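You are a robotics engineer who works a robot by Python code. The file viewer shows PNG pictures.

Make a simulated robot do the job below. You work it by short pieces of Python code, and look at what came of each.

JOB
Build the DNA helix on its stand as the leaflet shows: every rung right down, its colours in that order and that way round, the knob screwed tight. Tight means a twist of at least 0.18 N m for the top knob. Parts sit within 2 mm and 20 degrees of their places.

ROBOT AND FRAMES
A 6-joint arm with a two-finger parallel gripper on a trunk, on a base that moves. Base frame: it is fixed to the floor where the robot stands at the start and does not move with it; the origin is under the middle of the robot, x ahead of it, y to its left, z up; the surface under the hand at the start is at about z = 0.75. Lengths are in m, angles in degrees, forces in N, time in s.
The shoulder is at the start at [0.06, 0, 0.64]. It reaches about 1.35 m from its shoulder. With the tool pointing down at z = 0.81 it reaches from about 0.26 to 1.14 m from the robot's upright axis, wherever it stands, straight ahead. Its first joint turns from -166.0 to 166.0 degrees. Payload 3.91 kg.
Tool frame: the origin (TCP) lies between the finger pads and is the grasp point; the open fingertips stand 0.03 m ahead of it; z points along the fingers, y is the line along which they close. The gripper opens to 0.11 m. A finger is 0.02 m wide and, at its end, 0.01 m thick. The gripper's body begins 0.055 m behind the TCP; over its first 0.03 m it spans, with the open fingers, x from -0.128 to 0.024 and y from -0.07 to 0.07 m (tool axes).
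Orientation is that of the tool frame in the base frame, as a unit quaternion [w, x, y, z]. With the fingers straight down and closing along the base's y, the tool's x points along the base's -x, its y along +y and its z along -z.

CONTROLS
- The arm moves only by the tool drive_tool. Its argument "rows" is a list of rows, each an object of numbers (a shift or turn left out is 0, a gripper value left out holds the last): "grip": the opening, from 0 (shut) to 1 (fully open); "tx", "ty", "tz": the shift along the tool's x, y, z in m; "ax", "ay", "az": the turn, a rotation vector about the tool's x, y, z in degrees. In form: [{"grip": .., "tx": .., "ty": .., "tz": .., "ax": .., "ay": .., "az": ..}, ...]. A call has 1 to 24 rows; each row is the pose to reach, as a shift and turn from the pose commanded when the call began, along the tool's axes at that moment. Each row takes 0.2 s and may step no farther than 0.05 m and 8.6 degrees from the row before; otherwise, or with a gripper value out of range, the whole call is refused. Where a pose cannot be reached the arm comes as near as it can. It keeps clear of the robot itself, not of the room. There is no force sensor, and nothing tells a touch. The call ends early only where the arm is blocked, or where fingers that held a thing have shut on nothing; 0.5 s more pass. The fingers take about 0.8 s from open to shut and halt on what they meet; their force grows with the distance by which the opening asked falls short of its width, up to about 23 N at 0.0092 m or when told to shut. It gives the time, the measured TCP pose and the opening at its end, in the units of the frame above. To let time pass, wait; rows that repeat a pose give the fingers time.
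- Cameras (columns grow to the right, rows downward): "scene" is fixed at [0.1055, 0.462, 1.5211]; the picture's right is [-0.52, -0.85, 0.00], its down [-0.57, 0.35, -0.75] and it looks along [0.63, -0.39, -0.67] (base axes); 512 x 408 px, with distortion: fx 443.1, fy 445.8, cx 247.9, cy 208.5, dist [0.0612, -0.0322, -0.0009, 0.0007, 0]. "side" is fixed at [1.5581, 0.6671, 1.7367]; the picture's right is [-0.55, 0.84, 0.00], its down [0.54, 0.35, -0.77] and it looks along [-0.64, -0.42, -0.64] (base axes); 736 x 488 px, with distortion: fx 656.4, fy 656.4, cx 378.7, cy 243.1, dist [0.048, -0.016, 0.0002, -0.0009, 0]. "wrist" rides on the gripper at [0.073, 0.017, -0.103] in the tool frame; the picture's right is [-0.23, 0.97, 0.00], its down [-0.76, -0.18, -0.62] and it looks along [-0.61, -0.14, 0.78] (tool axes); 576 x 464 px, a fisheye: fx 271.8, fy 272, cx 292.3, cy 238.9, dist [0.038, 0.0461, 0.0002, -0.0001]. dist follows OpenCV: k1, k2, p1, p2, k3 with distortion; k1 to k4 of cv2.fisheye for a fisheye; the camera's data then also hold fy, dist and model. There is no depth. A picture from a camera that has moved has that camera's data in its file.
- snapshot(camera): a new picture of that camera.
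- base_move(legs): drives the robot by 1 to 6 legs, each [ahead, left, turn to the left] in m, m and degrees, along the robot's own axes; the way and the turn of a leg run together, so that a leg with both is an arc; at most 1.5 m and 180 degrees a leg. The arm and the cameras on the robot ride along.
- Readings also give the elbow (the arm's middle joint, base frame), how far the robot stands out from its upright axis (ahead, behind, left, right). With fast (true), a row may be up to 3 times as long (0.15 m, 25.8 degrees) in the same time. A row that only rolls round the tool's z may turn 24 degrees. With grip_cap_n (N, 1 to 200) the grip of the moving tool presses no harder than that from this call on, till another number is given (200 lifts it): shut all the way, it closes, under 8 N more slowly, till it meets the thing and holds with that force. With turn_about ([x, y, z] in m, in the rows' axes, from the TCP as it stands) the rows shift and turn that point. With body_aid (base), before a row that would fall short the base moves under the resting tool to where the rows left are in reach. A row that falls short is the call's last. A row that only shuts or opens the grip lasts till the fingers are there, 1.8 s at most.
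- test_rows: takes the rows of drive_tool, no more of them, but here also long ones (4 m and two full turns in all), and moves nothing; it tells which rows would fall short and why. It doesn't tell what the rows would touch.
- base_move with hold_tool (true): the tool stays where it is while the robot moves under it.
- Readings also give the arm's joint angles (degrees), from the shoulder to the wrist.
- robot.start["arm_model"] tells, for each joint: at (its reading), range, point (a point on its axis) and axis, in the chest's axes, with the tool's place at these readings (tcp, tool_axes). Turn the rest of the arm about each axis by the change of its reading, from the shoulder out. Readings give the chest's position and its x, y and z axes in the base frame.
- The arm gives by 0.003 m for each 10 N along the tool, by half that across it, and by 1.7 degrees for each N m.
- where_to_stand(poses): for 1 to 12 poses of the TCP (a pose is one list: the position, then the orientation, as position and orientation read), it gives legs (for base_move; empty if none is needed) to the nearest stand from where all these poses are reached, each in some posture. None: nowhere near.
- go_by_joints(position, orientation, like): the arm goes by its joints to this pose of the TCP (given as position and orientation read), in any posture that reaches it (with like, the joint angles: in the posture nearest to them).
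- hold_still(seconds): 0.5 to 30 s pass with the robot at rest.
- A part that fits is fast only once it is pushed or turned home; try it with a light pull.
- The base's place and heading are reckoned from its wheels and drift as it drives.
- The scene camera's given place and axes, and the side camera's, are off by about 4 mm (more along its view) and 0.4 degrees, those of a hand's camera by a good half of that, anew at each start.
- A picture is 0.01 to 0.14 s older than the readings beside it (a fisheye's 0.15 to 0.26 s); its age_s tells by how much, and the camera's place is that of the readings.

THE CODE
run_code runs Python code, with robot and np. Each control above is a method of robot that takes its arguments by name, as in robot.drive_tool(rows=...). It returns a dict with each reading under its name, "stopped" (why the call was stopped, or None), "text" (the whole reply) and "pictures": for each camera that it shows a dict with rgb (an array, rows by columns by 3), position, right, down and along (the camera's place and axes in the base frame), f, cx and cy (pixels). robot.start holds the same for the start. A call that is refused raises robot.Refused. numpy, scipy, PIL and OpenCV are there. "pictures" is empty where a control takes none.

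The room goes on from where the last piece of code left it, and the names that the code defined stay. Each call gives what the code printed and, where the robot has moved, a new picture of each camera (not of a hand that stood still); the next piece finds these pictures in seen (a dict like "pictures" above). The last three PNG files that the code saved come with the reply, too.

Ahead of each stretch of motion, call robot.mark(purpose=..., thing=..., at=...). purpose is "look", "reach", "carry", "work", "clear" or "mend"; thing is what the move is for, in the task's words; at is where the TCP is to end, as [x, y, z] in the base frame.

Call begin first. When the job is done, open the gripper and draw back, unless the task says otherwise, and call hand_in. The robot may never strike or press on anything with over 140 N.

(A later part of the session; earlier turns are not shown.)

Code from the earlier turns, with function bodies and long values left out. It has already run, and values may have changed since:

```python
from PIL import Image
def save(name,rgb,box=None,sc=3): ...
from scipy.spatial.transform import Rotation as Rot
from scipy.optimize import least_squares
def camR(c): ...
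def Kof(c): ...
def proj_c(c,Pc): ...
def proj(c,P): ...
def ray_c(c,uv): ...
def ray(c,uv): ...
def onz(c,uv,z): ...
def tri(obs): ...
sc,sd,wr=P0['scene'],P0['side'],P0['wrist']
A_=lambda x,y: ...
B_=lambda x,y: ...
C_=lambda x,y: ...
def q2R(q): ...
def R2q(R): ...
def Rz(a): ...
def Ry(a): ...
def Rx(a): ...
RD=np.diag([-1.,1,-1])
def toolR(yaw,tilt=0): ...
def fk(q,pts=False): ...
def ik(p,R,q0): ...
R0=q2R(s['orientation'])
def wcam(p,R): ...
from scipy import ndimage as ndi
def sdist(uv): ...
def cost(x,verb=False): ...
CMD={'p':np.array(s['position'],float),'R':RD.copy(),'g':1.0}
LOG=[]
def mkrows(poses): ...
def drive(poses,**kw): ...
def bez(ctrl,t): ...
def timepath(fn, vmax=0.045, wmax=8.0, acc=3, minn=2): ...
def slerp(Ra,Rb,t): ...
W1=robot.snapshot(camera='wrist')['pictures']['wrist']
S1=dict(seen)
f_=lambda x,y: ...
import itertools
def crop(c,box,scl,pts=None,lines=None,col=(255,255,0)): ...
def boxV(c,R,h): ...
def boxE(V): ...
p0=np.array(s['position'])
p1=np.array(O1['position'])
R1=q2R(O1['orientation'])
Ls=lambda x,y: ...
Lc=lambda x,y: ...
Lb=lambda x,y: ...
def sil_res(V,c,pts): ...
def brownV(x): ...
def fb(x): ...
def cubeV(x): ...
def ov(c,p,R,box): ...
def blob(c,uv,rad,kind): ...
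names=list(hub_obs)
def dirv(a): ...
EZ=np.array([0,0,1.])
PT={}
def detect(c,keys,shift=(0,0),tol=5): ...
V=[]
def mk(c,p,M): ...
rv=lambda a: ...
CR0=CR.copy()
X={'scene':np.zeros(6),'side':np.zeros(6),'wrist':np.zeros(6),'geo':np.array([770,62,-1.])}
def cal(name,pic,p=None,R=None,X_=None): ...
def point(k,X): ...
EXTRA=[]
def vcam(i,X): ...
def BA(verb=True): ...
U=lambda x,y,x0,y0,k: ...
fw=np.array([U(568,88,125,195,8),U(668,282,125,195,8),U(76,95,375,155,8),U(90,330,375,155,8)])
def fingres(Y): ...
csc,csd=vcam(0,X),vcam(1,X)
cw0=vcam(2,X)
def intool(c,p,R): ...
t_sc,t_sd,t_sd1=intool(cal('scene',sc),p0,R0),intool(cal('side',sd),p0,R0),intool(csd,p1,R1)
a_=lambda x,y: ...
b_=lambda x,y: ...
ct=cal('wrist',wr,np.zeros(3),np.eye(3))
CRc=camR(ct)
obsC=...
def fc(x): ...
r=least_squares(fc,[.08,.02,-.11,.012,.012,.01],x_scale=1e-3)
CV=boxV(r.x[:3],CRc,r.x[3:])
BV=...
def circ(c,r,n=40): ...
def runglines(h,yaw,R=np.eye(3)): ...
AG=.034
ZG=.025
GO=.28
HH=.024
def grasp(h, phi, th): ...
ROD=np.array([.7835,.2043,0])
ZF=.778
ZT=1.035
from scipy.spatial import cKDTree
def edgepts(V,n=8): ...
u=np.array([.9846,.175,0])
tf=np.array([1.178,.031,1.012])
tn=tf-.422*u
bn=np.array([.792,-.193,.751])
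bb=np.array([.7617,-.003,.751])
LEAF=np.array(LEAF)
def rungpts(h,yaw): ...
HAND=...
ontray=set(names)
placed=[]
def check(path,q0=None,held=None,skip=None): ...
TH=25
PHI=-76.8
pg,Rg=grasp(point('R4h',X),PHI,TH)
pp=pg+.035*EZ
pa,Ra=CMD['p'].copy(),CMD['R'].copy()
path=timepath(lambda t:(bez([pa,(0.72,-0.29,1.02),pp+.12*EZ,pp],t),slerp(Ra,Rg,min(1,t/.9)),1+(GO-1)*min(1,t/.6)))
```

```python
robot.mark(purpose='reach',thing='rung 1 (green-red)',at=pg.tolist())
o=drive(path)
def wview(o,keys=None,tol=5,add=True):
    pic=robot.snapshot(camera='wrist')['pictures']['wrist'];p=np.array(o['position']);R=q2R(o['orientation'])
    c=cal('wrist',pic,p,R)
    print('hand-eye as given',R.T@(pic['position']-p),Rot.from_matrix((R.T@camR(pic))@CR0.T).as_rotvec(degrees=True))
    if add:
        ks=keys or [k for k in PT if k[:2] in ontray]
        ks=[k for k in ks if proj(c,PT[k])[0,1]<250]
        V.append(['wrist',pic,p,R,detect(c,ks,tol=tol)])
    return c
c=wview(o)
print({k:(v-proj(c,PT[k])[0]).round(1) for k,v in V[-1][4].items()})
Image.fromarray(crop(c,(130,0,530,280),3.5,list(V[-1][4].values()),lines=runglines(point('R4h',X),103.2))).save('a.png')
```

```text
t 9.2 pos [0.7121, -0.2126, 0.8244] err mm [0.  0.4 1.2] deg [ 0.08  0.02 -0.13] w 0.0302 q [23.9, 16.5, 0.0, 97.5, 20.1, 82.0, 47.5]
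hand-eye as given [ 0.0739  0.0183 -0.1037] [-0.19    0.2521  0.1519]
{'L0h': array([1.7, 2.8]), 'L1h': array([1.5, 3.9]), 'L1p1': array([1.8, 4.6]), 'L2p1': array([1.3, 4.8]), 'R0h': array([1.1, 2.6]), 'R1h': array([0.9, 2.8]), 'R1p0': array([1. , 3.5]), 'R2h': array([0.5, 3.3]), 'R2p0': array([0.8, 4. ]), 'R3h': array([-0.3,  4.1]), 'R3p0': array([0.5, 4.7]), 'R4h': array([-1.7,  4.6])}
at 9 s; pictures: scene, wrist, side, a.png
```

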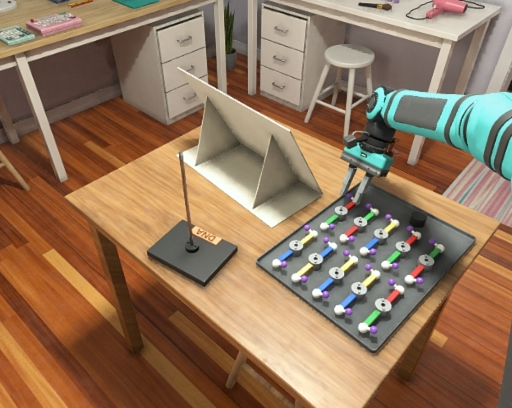

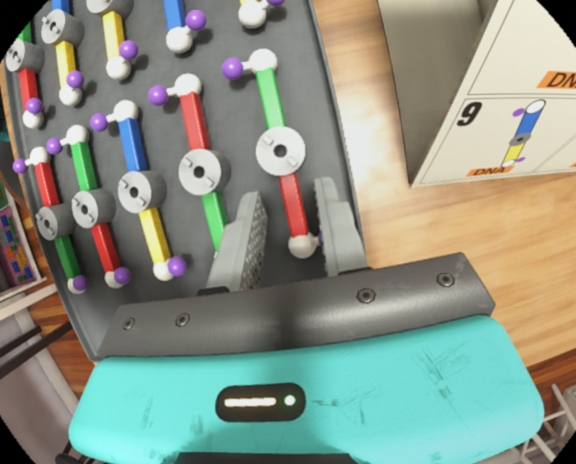

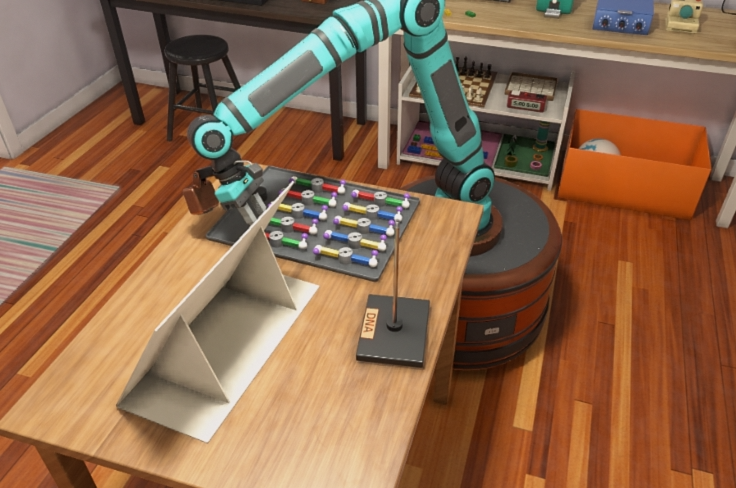

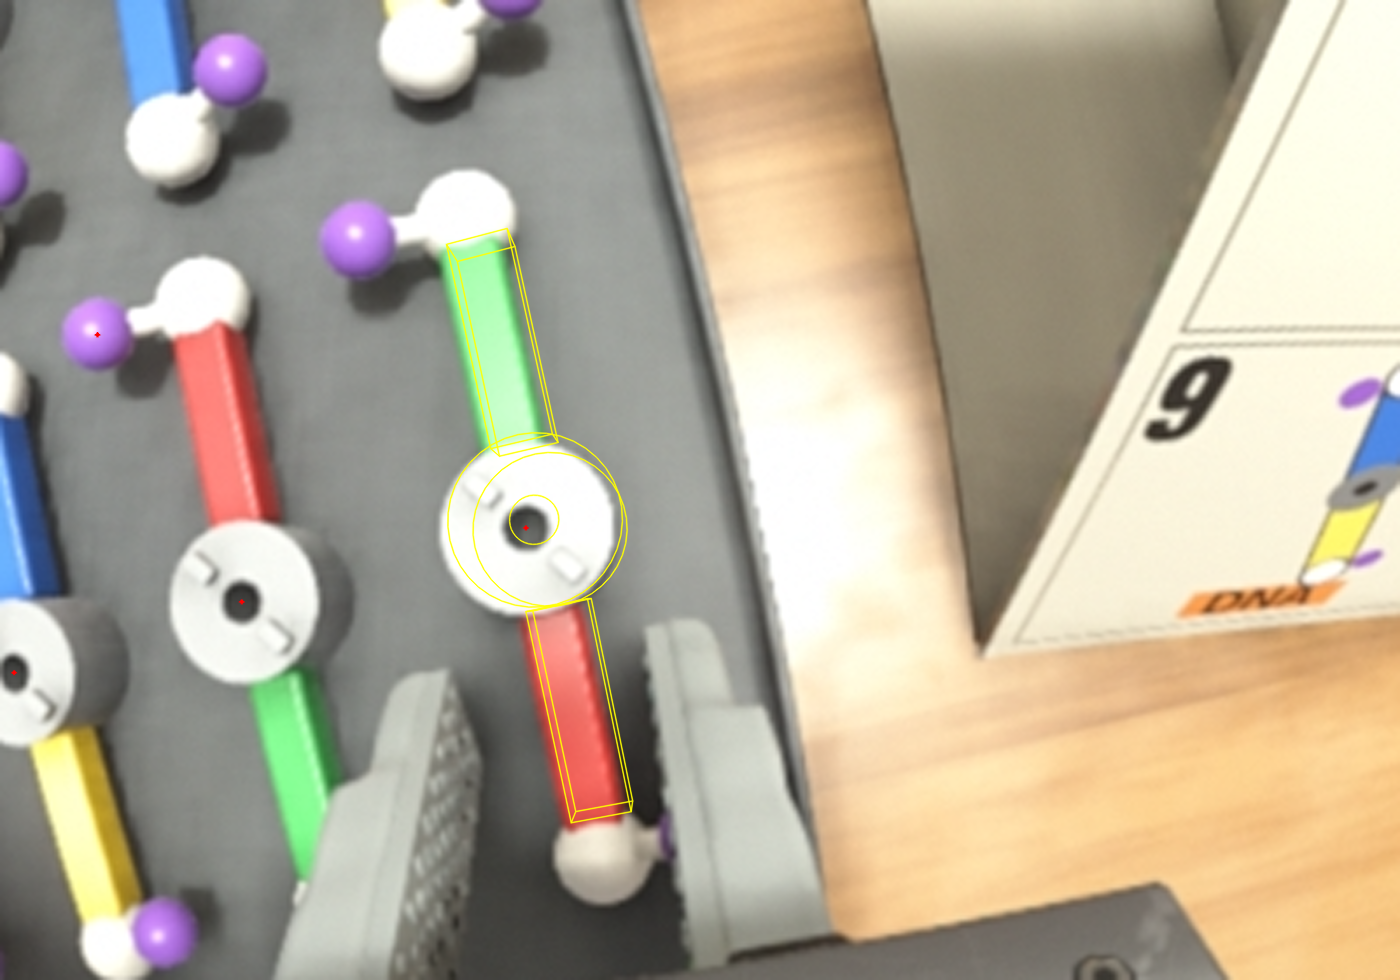

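```python
for (pic,pc,Rc) in [(wr,p0,RD),(W1,LOG[0][0]['p'],LOG[0][0]['R']),(V[-1][1],CMD['p'],CMD['R'])]:
    print(Rc.T@(pic['position']-pc),Rot.from_matrix((Rc.T@camR(pic))@(RD.T@camR(wr)).T).as_rotvec(degrees=True),'tcp-cmd',(pic['position']-Rc@[.073,.017,-.103]-pc)*1000)
print(RD.T@camR(wr))
for _,oo in LOG: print(oo['chest position'],oo['chest axes'],oo['robot x, y, heading'])
def updPT():
    for k in PT:PT[k]=point(k,X)
BA(False);updPT()
c=vcam(4,X);V[4][4]=detect(c,[k for k in PT if k not in('R4p1','R3p1')],tol=1.5)
BA();updPT();print(fingres(X).round(1))
```

```text
[ 0.0718  0.0181 -0.1039] [0. 0. 0.] tcp-cmd [1.2 1.1 0.9]
[ 0.0712  0.0174 -0.104 ] [-0.0189 -0.0516  0.2763] tcp-cmd [-0.2137  1.001   1.8302]
[ 0.0745  0.0185 -0.1047] [-0.1262  0.1079  0.2752] tcp-cmd [1.2654 0.9606 2.202 ]
[[-0.2279 -0.7626 -0.6055]
 [ 0.9737 -0.1774 -0.1431]
 [ 0.0017 -0.6221  0.7829]]
[0.0632, -0.0011, 0.6388] [[1.0, 0.0, -0.0051], [0.0, 1.0, 0.0021], [0.0051, -0.0021, 1.0]] [0.0011, 0.0009, 0.1]
[0.0631, -0.0008, 0.6396] [[1.0, 0.0, -0.004], [0.0, 1.0, 0.0013], [0.004, -0.0013, 1.0]] [0.0011, 0.0009, 0.1]
0 scene 27 rms 0.13 max L2p0 0.32 []
1 side 25 rms 0.25 max R3p0 0.91 []
2 wrist 23 rms 0.15 max L2h 0.43 [ 0.31 -0.09  0.51  0.02 -0.04  0.02]
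3 wrist 12 rms 0.25 max L0h 0.56 [-0.98 -0.41 -1.18 -0.    0.01 -0.01]
4 wrist 17 rms 0.17 max R1p0 0.41 [ 0.45  0.44  0.37  0.07 -0.04  0.04]
scene [ 0.7  -0.04  0.46 -0.16 -0.22  0.49] +- [1.92 1.76 2.09 0.09 0.1  0.1 ]
side [0.93 2.79 0.47 0.19 0.07 0.02] +- [2.32 2.73 2.36 0.09 0.08 0.1 ]
wrist [ 4.43  1.91 -2.27 -0.18 -0.   -0.2 ] +- [0.43 0.31 0.67 0.08 0.09 0.09]
geo [776.69  66.06  -0.19] +- [0.8  0.12 0.11]
L0 [435.35 -55.99 120.54] +- [0.71 0.62 0.36]
L1 [491.82 -43.05 120.63] +- [0.62 0.56 0.17]
L2 [548.21 -29.84 120.85] +- [0.57 0.52 0.13]
L3 [604.29 -16.3  120.69] +- [0.54 0.51 0.14]
L4 [661.29  -3.02 120.97] +- [0.53 0.51 0.16]
R0 [ 474.98 -224.    120.89] +- [0.66 0.62 0.31]
R1 [ 531.24 -210.55  120.88] +- [0.58 0.55 0.15]
R2 [ 587.83 -197.21  120.78] +- [0.53 0.5  0.13]
R3 [ 644.21 -183.75  120.7 ] +- [0.5  0.47 0.14]
R4 [ 700.71 -170.28  120.78] +- [0.48 0.45 0.15]
fing [ 9.59 55.74 29.96] +- [0.14 0.26 0.39]
[ 0.9 -0.8  0.2  0.4 -0.4  0.1 -1.2  0.3 -1.4  3.7 -0.1  0.2 -0.9  0.3 -0.6 -0.3 -0.5  0.  -1.4  0.2  0.3]
at 9 s; pictures: none, as the robot has not moved
```

```python
def truepose(i): d=X['v%d'%i];return V[i][2]+d[:3]/1000,rv(d[3:])@V[i][3]
pt,Rt=truepose(4);OFF=pt-CMD['p'];print('offset',OFF*1000,Rot.from_matrix(Rt@CMD['R'].T).as_rotvec(degrees=True))
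PHI=-77.0
pg,Rg=grasp(point('R4h',X),PHI,TH);pg=pg-OFF
pa,Ra=CMD['p'].copy(),CMD['R'].copy()
path=timepath(lambda t:(bez([pa,pg+.02*EZ,pg],t),slerp(Ra,Rg,t),None),vmax=.025)
o=drive(path+[(pg,Rg,0.)])
c=wview(o,add=False);G1=(c,o,dict(CMD))
Image.fromarray(crop(c,(180,20,400,280),5,lines=runglines(point('R4h',X),103))).save('a.png')
cs=cal('side',robot.snapshot(camera='side')['pictures']['side'])
Image.fromarray(crop(cs,(170,150,330,270),7)).save('b.png')
```

```text
offset [0.4952 0.819  1.5682] [ 0.1503 -0.0118 -0.0895]
t 11.7 pos [0.7107, -0.2143, 0.7884] err mm [0.5 0.2 2.6] deg [ 0.22  0.06 -0.02] w 0.0109 q [24.1, 17.6, 0.0, 100.0, 20.3, 78.7, 46.0]
hand-eye as given [ 0.0735  0.0174 -0.1024] [-0.1288  0.2132  0.0005]
at 12 s; pictures: scene, wrist, side, a.png, b.png
```

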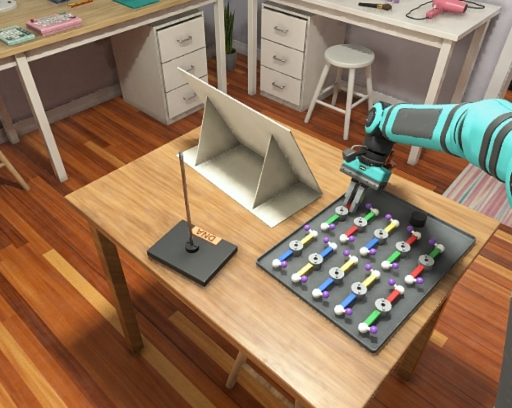

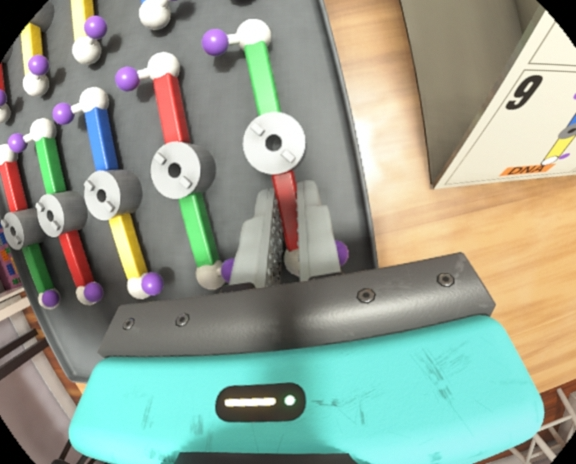

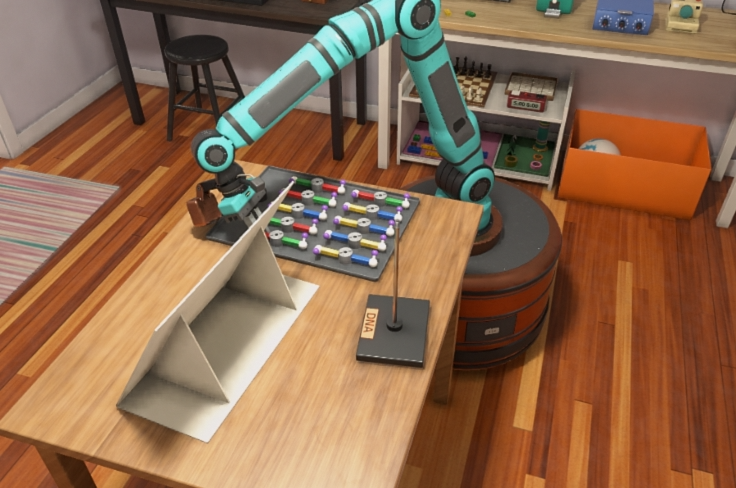

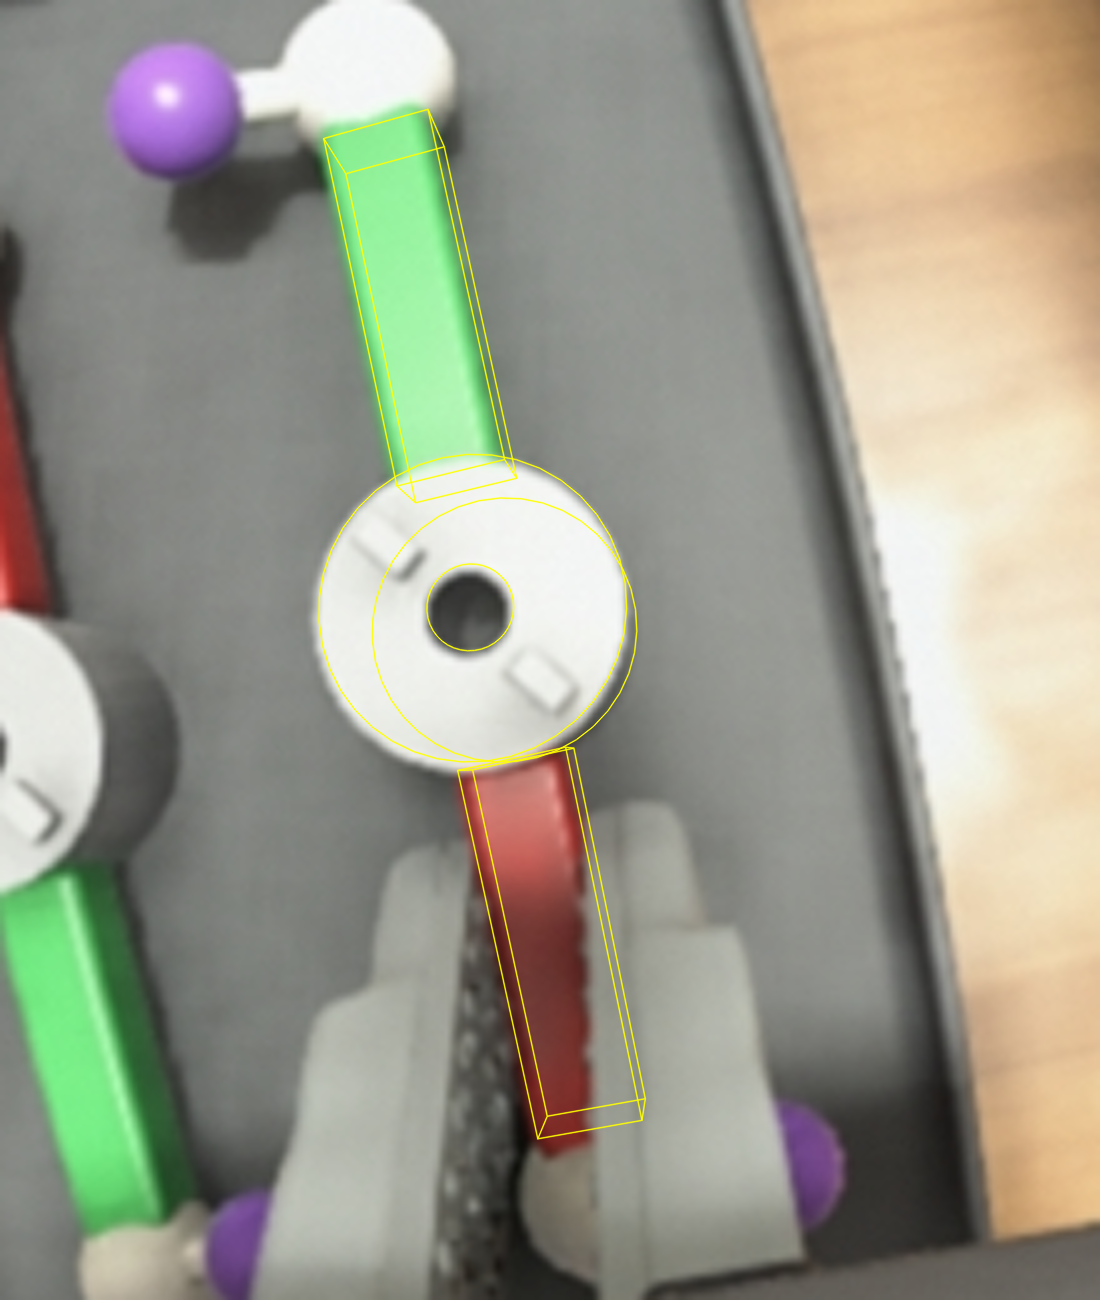

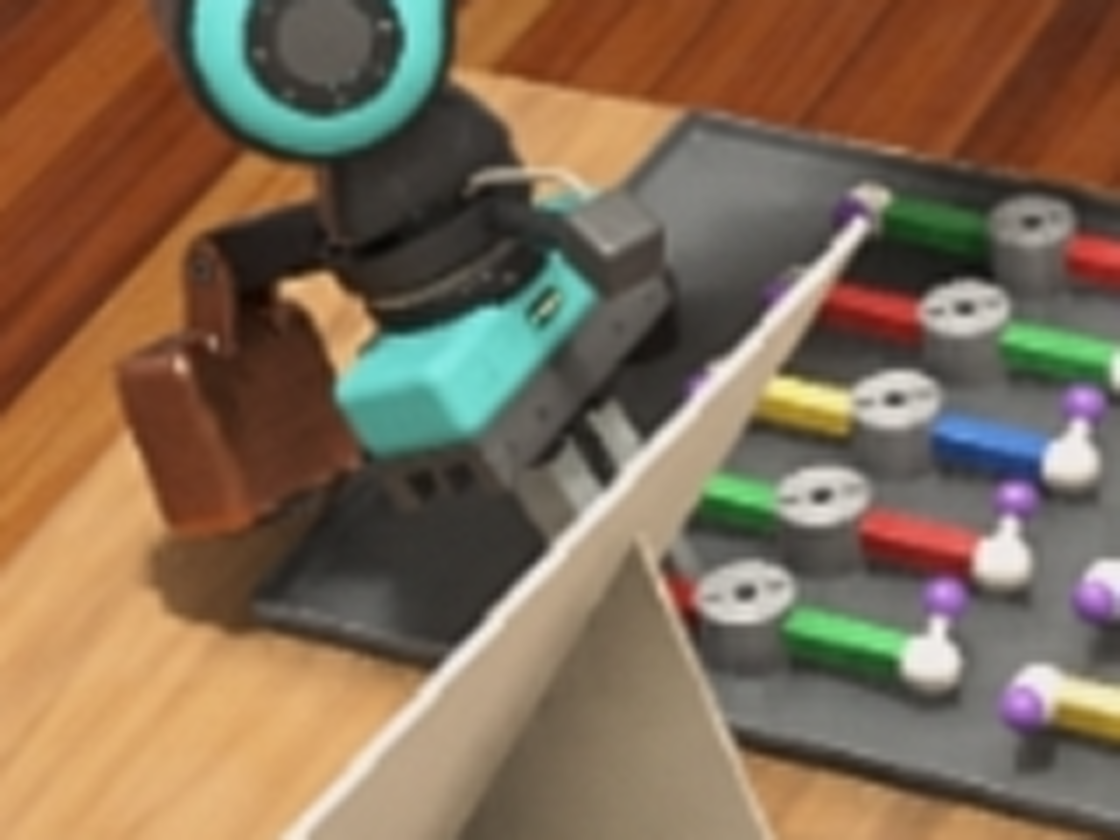

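```python
ontray.discard('R4')
VC={2:(p0,RD),3:(LOG[0][0]['p'],LOG[0][0]['R']),4:(LOG[1][0]['p'],LOG[1][0]['R'])}
def addgrasp(c,o,src,g,far):
    X[g]=X[src].copy();PT[g+'h']=point(g+'h',X);PT[g+far]=point(g+far,X)
    ks=[k for k in PT if k[:2] in ontray or k[:2]==g]
    ks=[k for k in ks if (lambda q:q[1]<290 and not(205<q[0]<370 and q[1]>175) and not(q[0]>=370 and q[1]>245))(proj(c,PT[k])[0])]
    V.append(['wrist',c,np.array(o['position']),q2R(o['orientation']),detect(c,ks,tol=4)]);VC[len(V)-1]=(CMD['p'].copy(),CMD['R'].copy())
    return len(V)-1
i=addgrasp(c,o,'R4','G1','p0');BA();updPT()
def offs():
    for j,(p,R) in VC.items():
        pt,Rt=truepose(j);print(j,p,'true-cmd',((pt-p)*1000).round(2),Rot.from_matrix(Rt@R.T).as_rotvec(degrees=True).round(2))
offs()
def inhand(i,g,phi):
    pt,Rt=truepose(i);yaw=X[g][2]-17.7;yaw=phi+(yaw-phi+90)%180-90
    return Rt.T@(point(g+'h',X)-pt),Rt.T@Rz(yaw)
hT,RT=inhand(i,'G1',PHI);print(hT,Rot.from_matrix(toolR(0,TH)@RT).as_rotvec(degrees=True), 'nominal',toolR(0,TH).T@-grasp(np.zeros(3),0,TH)[0],V[i][4]['G1h'],V[i][4]['G1p0'])
def pose(h,phi): R=Rz(phi)@RT.T;return h-R@hT,R
SY=np.degrees(np.mean([np.arctan2(.2972-.2255,.8318-.6825),np.arctan2(.1824-.1114,.8841-.7359)]));print('stand yaw',SY)
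HELD=hT+rungpts(np.zeros(3),0)@RT.T
for side in (90,-90):
    h1=ROD+(ZT+HH+.012)*EZ+.03*dirv(SY-180+side);c_=cal('wrist',wr,*pose(h1,SY-180));print(side,h1,proj(c_,[h1,ROD+ZT*EZ,ROD+ZF*EZ]))
```

```text
0 scene 27 rms 0.13 max L2p0 0.31 []
1 side 25 rms 0.25 max R3p0 0.88 []
2 wrist 23 rms 0.16 max L4h 0.43 [ 0.5  -0.23  0.92  0.01 -0.1   0.02]
3 wrist 12 rms 0.27 max L1h 0.58 [-1.02 -0.47 -0.93  0.05  0.03  0.02]
4 wrist 17 rms 0.17 max R1p0 0.38 [ 0.52  0.34  1.   -0.01 -0.08  0.05]
5 wrist 9 rms 0.3 max L1h 1.12 [-0.21  0.31 -1.01  0.29  0.11 -0.01]
scene [ 1.52 -0.42  0.28 -0.17 -0.21  0.48] +- [1.91 1.73 2.09 0.09 0.1  0.09]
side [0.48 2.06 0.1  0.18 0.07 0.01] +- [2.31 2.65 2.34 0.09 0.08 0.1 ]
wrist [ 3.97  1.94 -2.03 -0.16  0.1  -0.19] +- [0.41 0.29 0.64 0.07 0.08 0.08]
geo [777.04  66.03  -0.12] +- [0.78 0.12 0.1 ]
L0 [435.62 -56.24 120.55] +- [0.66 0.58 0.36]
L1 [492.18 -43.33 120.58] +- [0.58 0.52 0.17]
L2 [548.45 -30.13 120.83] +- [0.52 0.48 0.13]
L3 [604.47 -16.61 120.68] +- [0.49 0.47 0.14]
L4 [661.42  -3.36 120.96] +- [0.48 0.48 0.15]
R0 [ 475.14 -224.18  121.  ] +- [0.6  0.54 0.31]
R1 [ 531.46 -210.75  120.88] +- [0.51 0.48 0.15]
R2 [ 588.03 -197.37  120.83] +- [0.45 0.43 0.12]
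R3 [ 644.31 -183.91  120.74] +- [0.42 0.4  0.13]
R4 [ 700.79 -170.48  120.77] +- [0.4  0.39 0.15]
fing [ 9.56 55.61 29.98] +- [0.13 0.24 0.39]
G1 [ 700.43 -170.66  120.37] +- [0.41 0.41 0.16]
2 [ 0.5917 -0.0229  0.9993] true-cmd [ 0.5  -0.23  0.92] [0.12 0.13 0.02]
3 [ 0.882 -0.31   1.083] true-cmd [0.18 0.13 0.47] [ 0.12  0.16 -0.08]
4 [ 0.7121 -0.213   0.8232] true-cmd [0.57 0.72 2.21] [ 0.07 -0.05 -0.08]
5 [ 0.7102 -0.2145  0.7858] true-cmd [0.24 0.53 1.6 ] [ 0.51  0.17 -0.03]
[ 0.0357 -0.0001  0.0285] [ 0.0556 -0.5339 -0.2956] nominal [0.0359 0.     0.0285] [272.9976 142.0454] [214.4773  41.7862]
stand yaw 25.625245183973767
90 [0.7965 0.1773 1.071 ] [[272.9416 141.9477]
 [237.986  158.8183]
 [285.7804 167.4013]]
-90 [0.7705 0.2313 1.071 ] [[272.9416 141.9477]
 [329.0183 139.0223]
 [323.2765 159.9677]]
at 12 s; pictures: none, as the robot has not moved
```

```python
V[5][4].pop('L1h');BA(False);updPT();offs()
hT,RT=inhand(5,'G1',PHI);print(hT,Rot.from_matrix(toolR(0,TH)@RT).as_rotvec(degrees=True))
RT=toolR(0,TH).T@rv([0,-.2,-.15])
OFF=np.array([.0004,.0002,.0009])
PH2=SY-180
h1=ROD+(ZT+HH+.012)*EZ+.028*dirv(PH2+90);pe,Re=pose(h1,PH2);pe=pe-OFF
pa,Ra=CMD['p'].copy(),CMD['R'].copy()
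ss=lambda t,a,b:(lambda x:x*x*(3-2*x))(np.clip((t-a)/(b-a),0,1))
path=timepath(lambda t:(bez([pa,pa+.12*EZ,(0.60,-0.17,1.11),(0.66,0.02,1.11),pe],t),slerp(Ra,Re,ss(t,.1,1)),None))
check(path,held=HELD)
print(robot.test_rows(rows=mkrows(path[:24]))['text'])
```

```text
2 [ 0.5917 -0.0229  0.9993] true-cmd [ 0.38 -0.24  0.82] [0.11 0.18 0.02]
3 [ 0.882 -0.31   1.083] true-cmd [0.21 0.12 0.34] [ 0.08  0.14 -0.1 ]
4 [ 0.7121 -0.213   0.8232] true-cmd [0.61 0.69 2.07] [ 0.15 -0.01 -0.08]
5 [ 0.7102 -0.2145  0.7858] true-cmd [0.32 0.58 1.93] [ 0.23  0.05 -0.04]
[ 0.0357 -0.0001  0.0286] [-0.0073 -0.2385 -0.3205]
n 17 close: {('tip', 'rod'): (0.042, 16), ('tip', 'tray'): (0.031, 0), ('held', 'rod'): (0.017, 16), ('held', 'tray'): (0.025, 0)} qmin [-11.  -4.   0.  87.   7.  65.  46.] qmax [ 24.  18.   0.  99.  25.  88. 164.] dq 12.0
every row is in reach
at 12 s; pictures: scene, wrist, side
```

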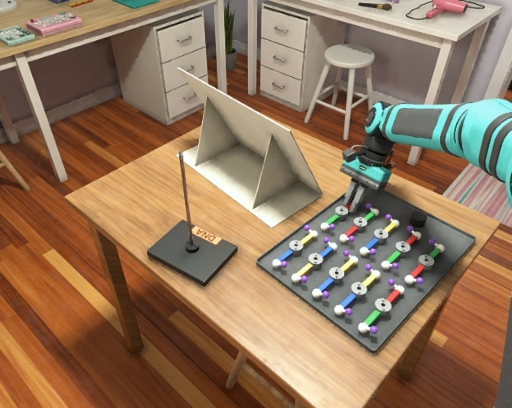

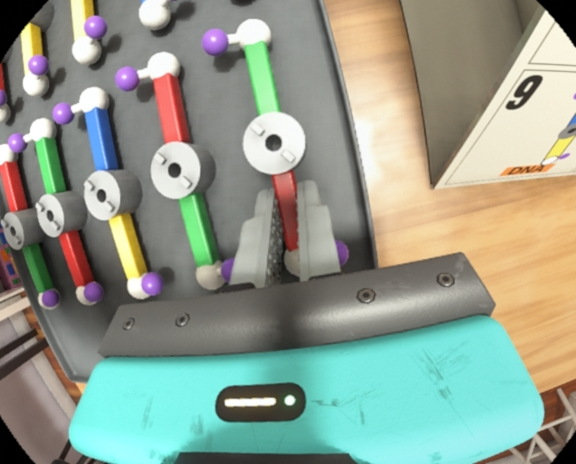

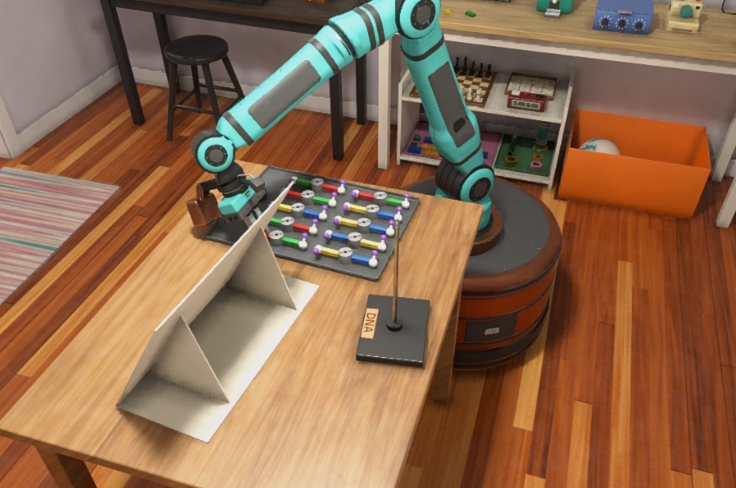

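```python
robot.mark(purpose='carry',thing='rung 1 (green-red)',at=pose(ROD+(ZF+HH)*EZ,PH2)[0].tolist())
o=drive(path)
def snap3(o):
    c=wview(o,add=False)
    return c,cal('scene',robot.snapshot(camera='scene')['pictures']['scene']),cal('side',robot.snapshot(camera='side')['pictures']['side'])
c,c1,c2=snap3(o);ST1=(c,c1,c2,o,dict(CMD))
print(blob(c,(273,142),7,'h'),blob(c,(214.5,42),12,'p'))
def rodlines(): return [circ(ROD+ZT*EZ,.004),circ(ROD+ZF*EZ,.016),circ(ROD+ZF*EZ,.004)]
def around(c,P,w,h):
    q=proj(c,P)[0].round().astype(int);H_,W_=c['rgb'].shape[:2]
    x=int(np.clip(q[0]-w//2,0,W_-w));y=int(np.clip(q[1]-h//2,0,H_-h));return (x,y,x+w,y+h)
Image.fromarray(crop(c,(205,100,325,200),11,lines=rodlines())).save('a.png')
hh=np.array(o['position'])+q2R(o['orientation'])@hT
Image.fromarray(np.hstack([crop(k,around(k,hh-.02*EZ,90,90),9,lines=rodlines()+runglines(hh,PH2)) for k in(c1,c2)])).save('b.png')
```

```text
t 16.3 pos [0.7578, 0.1593, 1.082] err mm [ 2.6 -0.2  1.2] deg [-0.02  0.2   0.04] w 0.0109 q [-11.1, 3.2, 0.0, 87.3, 6.8, 65.2, 163.8]
hand-eye as given [ 0.0732  0.0152 -0.1026] [-0.2769  0.1385 -0.108 ]
(array([272.5457, 142.0284]), np.float64(7.461369719688548)) (array([214.5778,  42.2875]), np.float64(12.66800287771852))
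at 16 s; pictures: scene, wrist, side, a.png, b.png
```

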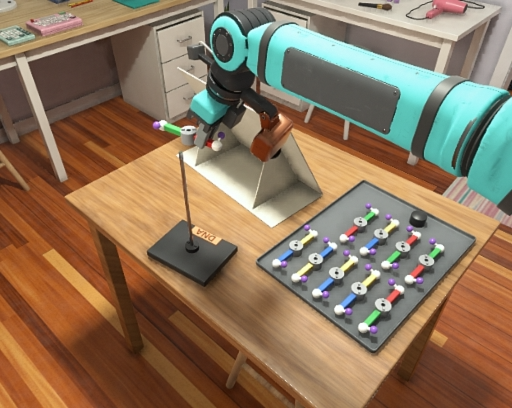

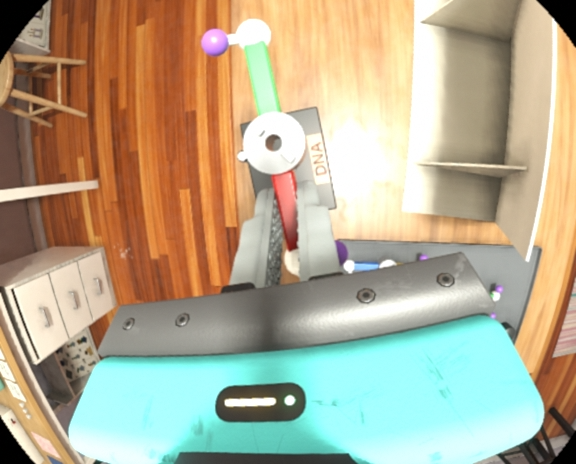

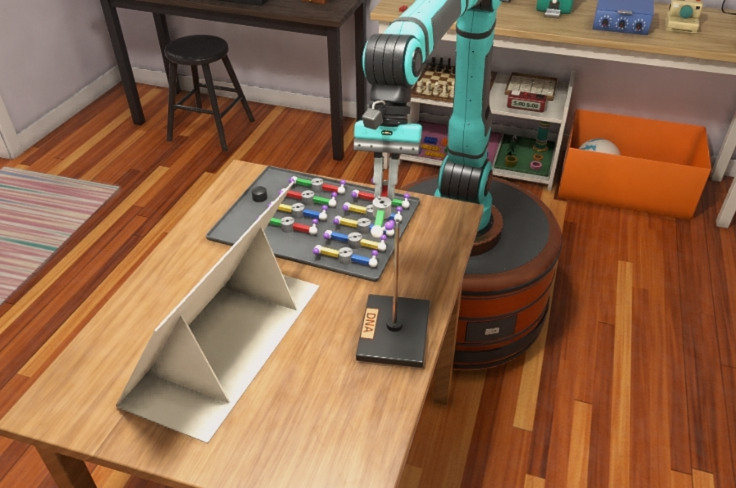

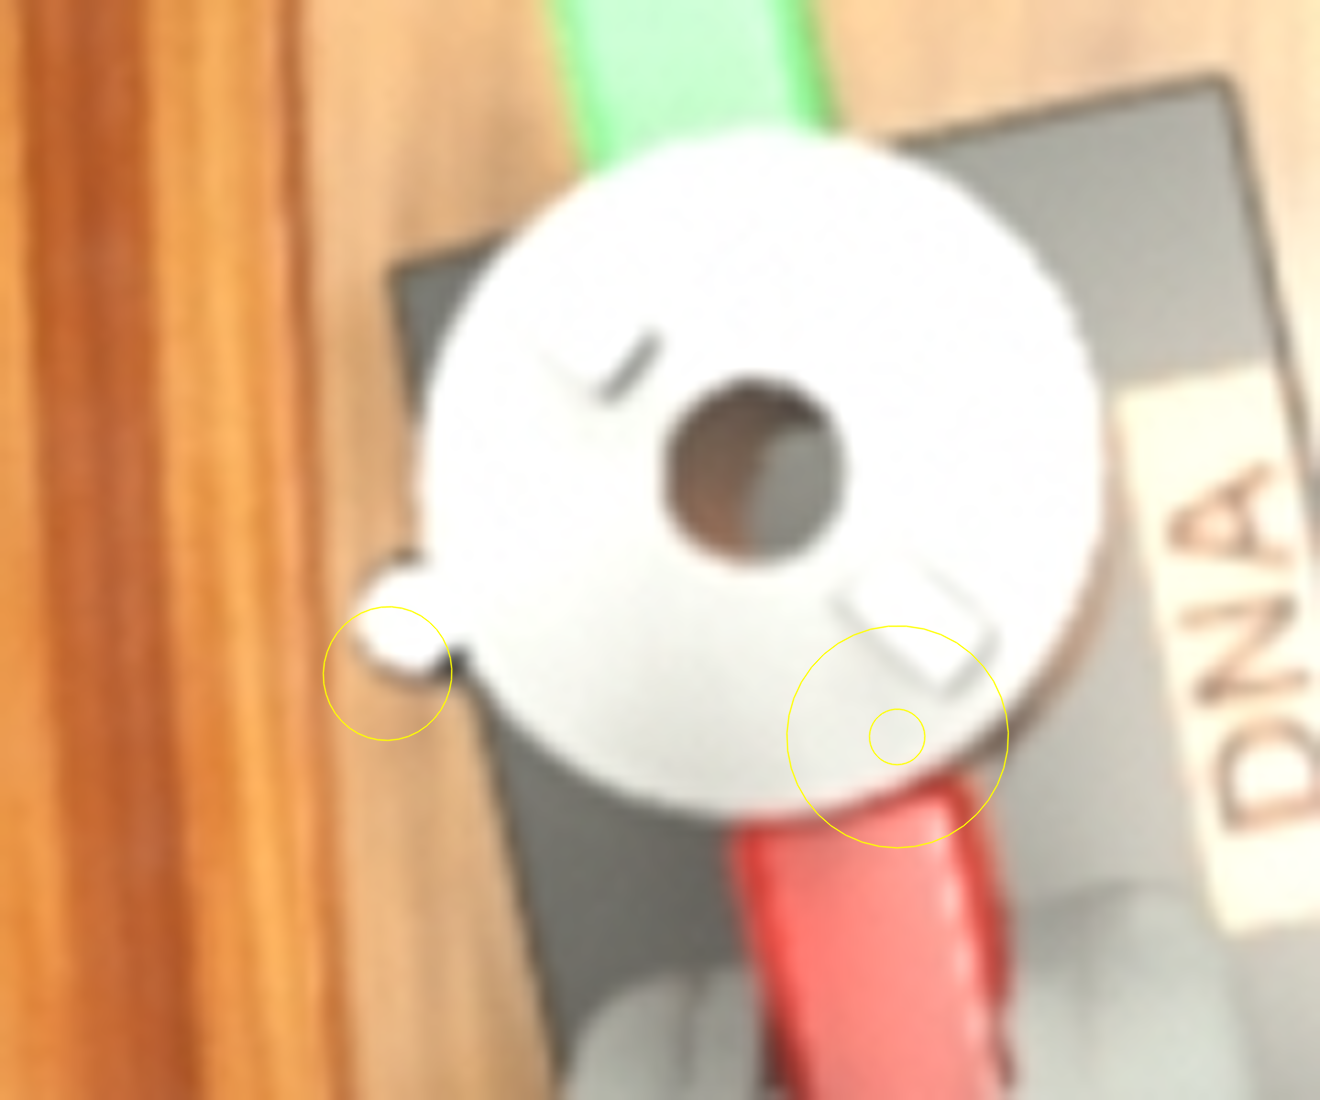

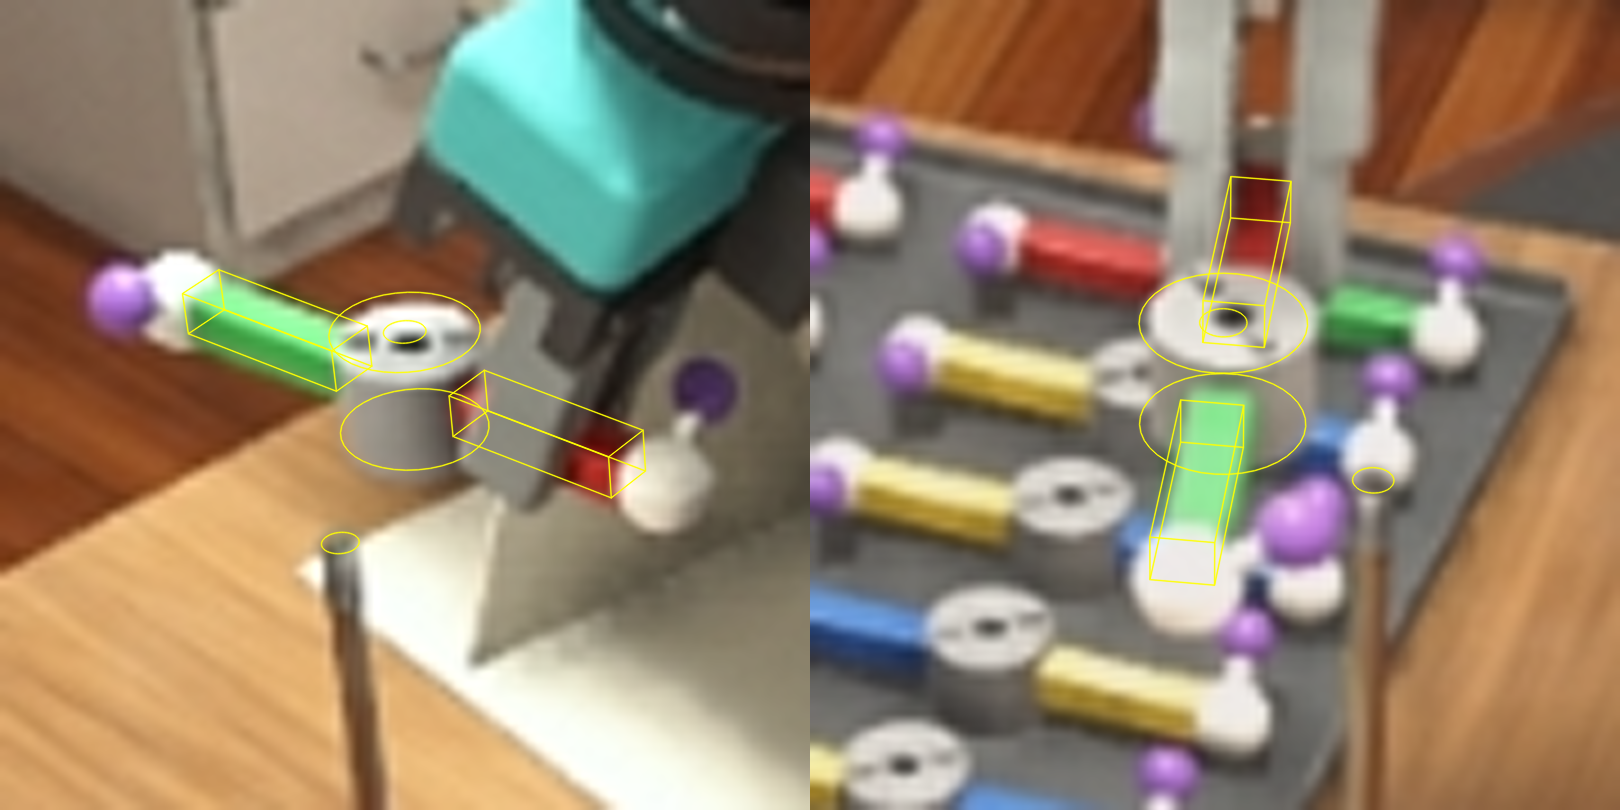

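```python
def avgpic(name,n=4):
    ps=[robot.snapshot(camera=name)['pictures'][name] for _ in range(n)]
    c=dict(ps[0]);c['rgb']=np.mean([p['rgb'] for p in ps],0).round().astype(np.uint8);return c
def samp(c,uv,order=3):
    uv=np.asarray(uv);return np.stack([ndi.map_coordinates(c['rgb'][...,k].astype(float),[uv[...,1],uv[...,0]],order=order) for k in range(3)],-1)
def rodstrip(c,zs,ws,base=None):
    base=ROD if base is None else base
    d=base-c['position'];d[2]=0;d/=np.linalg.norm(d);n=np.cross(d,EZ)
    P=base+zs[:,None,None]*EZ+ws[None,:,None]*n
    return samp(c,proj(c,P.reshape(-1,3)).reshape(len(zs),len(ws),2)),n
ws=np.arange(-.012,.01201,.0001);zs=np.arange(1.045,.76,-.0003)
ims=[]
for k in (c1,c2,cal('scene',S1['scene']),cal('side',S1['side'])):
    im,n=rodstrip(k,zs,ws);im=np.clip(im,0,255).astype(np.uint8).copy();im[::10,120]=(255,255,0);ims.append(im)
Image.fromarray(np.hstack(ims)).save('a.png')
Image.fromarray(crop(c,(228,142,258,170),32)).save('b.png')
Image.fromarray(crop(c,(230,90,550,310),4.5,pts=proj(c,np.array([PT[k] for k in PT if k[:2] in ontray and 'p' in k])))).save('c.png')
for nm,k in (('scene',c1),('side',c2)):
    for z in np.arange(.86,1.011,.025):
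        im,n=rodstrip(k,np.arange(z-.0125,z+.0125,.0005),ws);g=np.gradient(im.mean((0,2)))
        l=ws[:110][g[:110].argmin()];r=ws[130:][g[130:].argmax()];print(nm,'%.3f  l %.1f r %.1f c %.2f'%(z,l*1e3,r*1e3,(l+r)*500))
```

```text
scene 0.860  l -3.6 r 3.6 c -0.00
scene 0.885  l -3.5 r 3.4 c -0.05
scene 0.910  l -3.9 r 3.1 c -0.40
scene 0.935  l -4.2 r 2.9 c -0.65
scene 0.960  l -3.9 r 3.4 c -0.25
scene 0.985  l -3.8 r 3.5 c -0.15
scene 1.010  l -4.1 r 3.0 c -0.55
side 0.860  l -1.1 r 4.3 c 1.60
side 0.885  l -1.1 r 3.9 c 1.40
side 0.910  l -1.1 r 3.8 c 1.35
side 0.935  l -1.1 r 3.5 c 1.20
side 0.960  l -1.1 r 3.8 c 1.35
side 0.985  l -1.1 r 3.8 c 1.35
side 1.010  l -6.0 r 3.5 c -1.25
at 16 s; pictures: a.png, b.png, c.png
```

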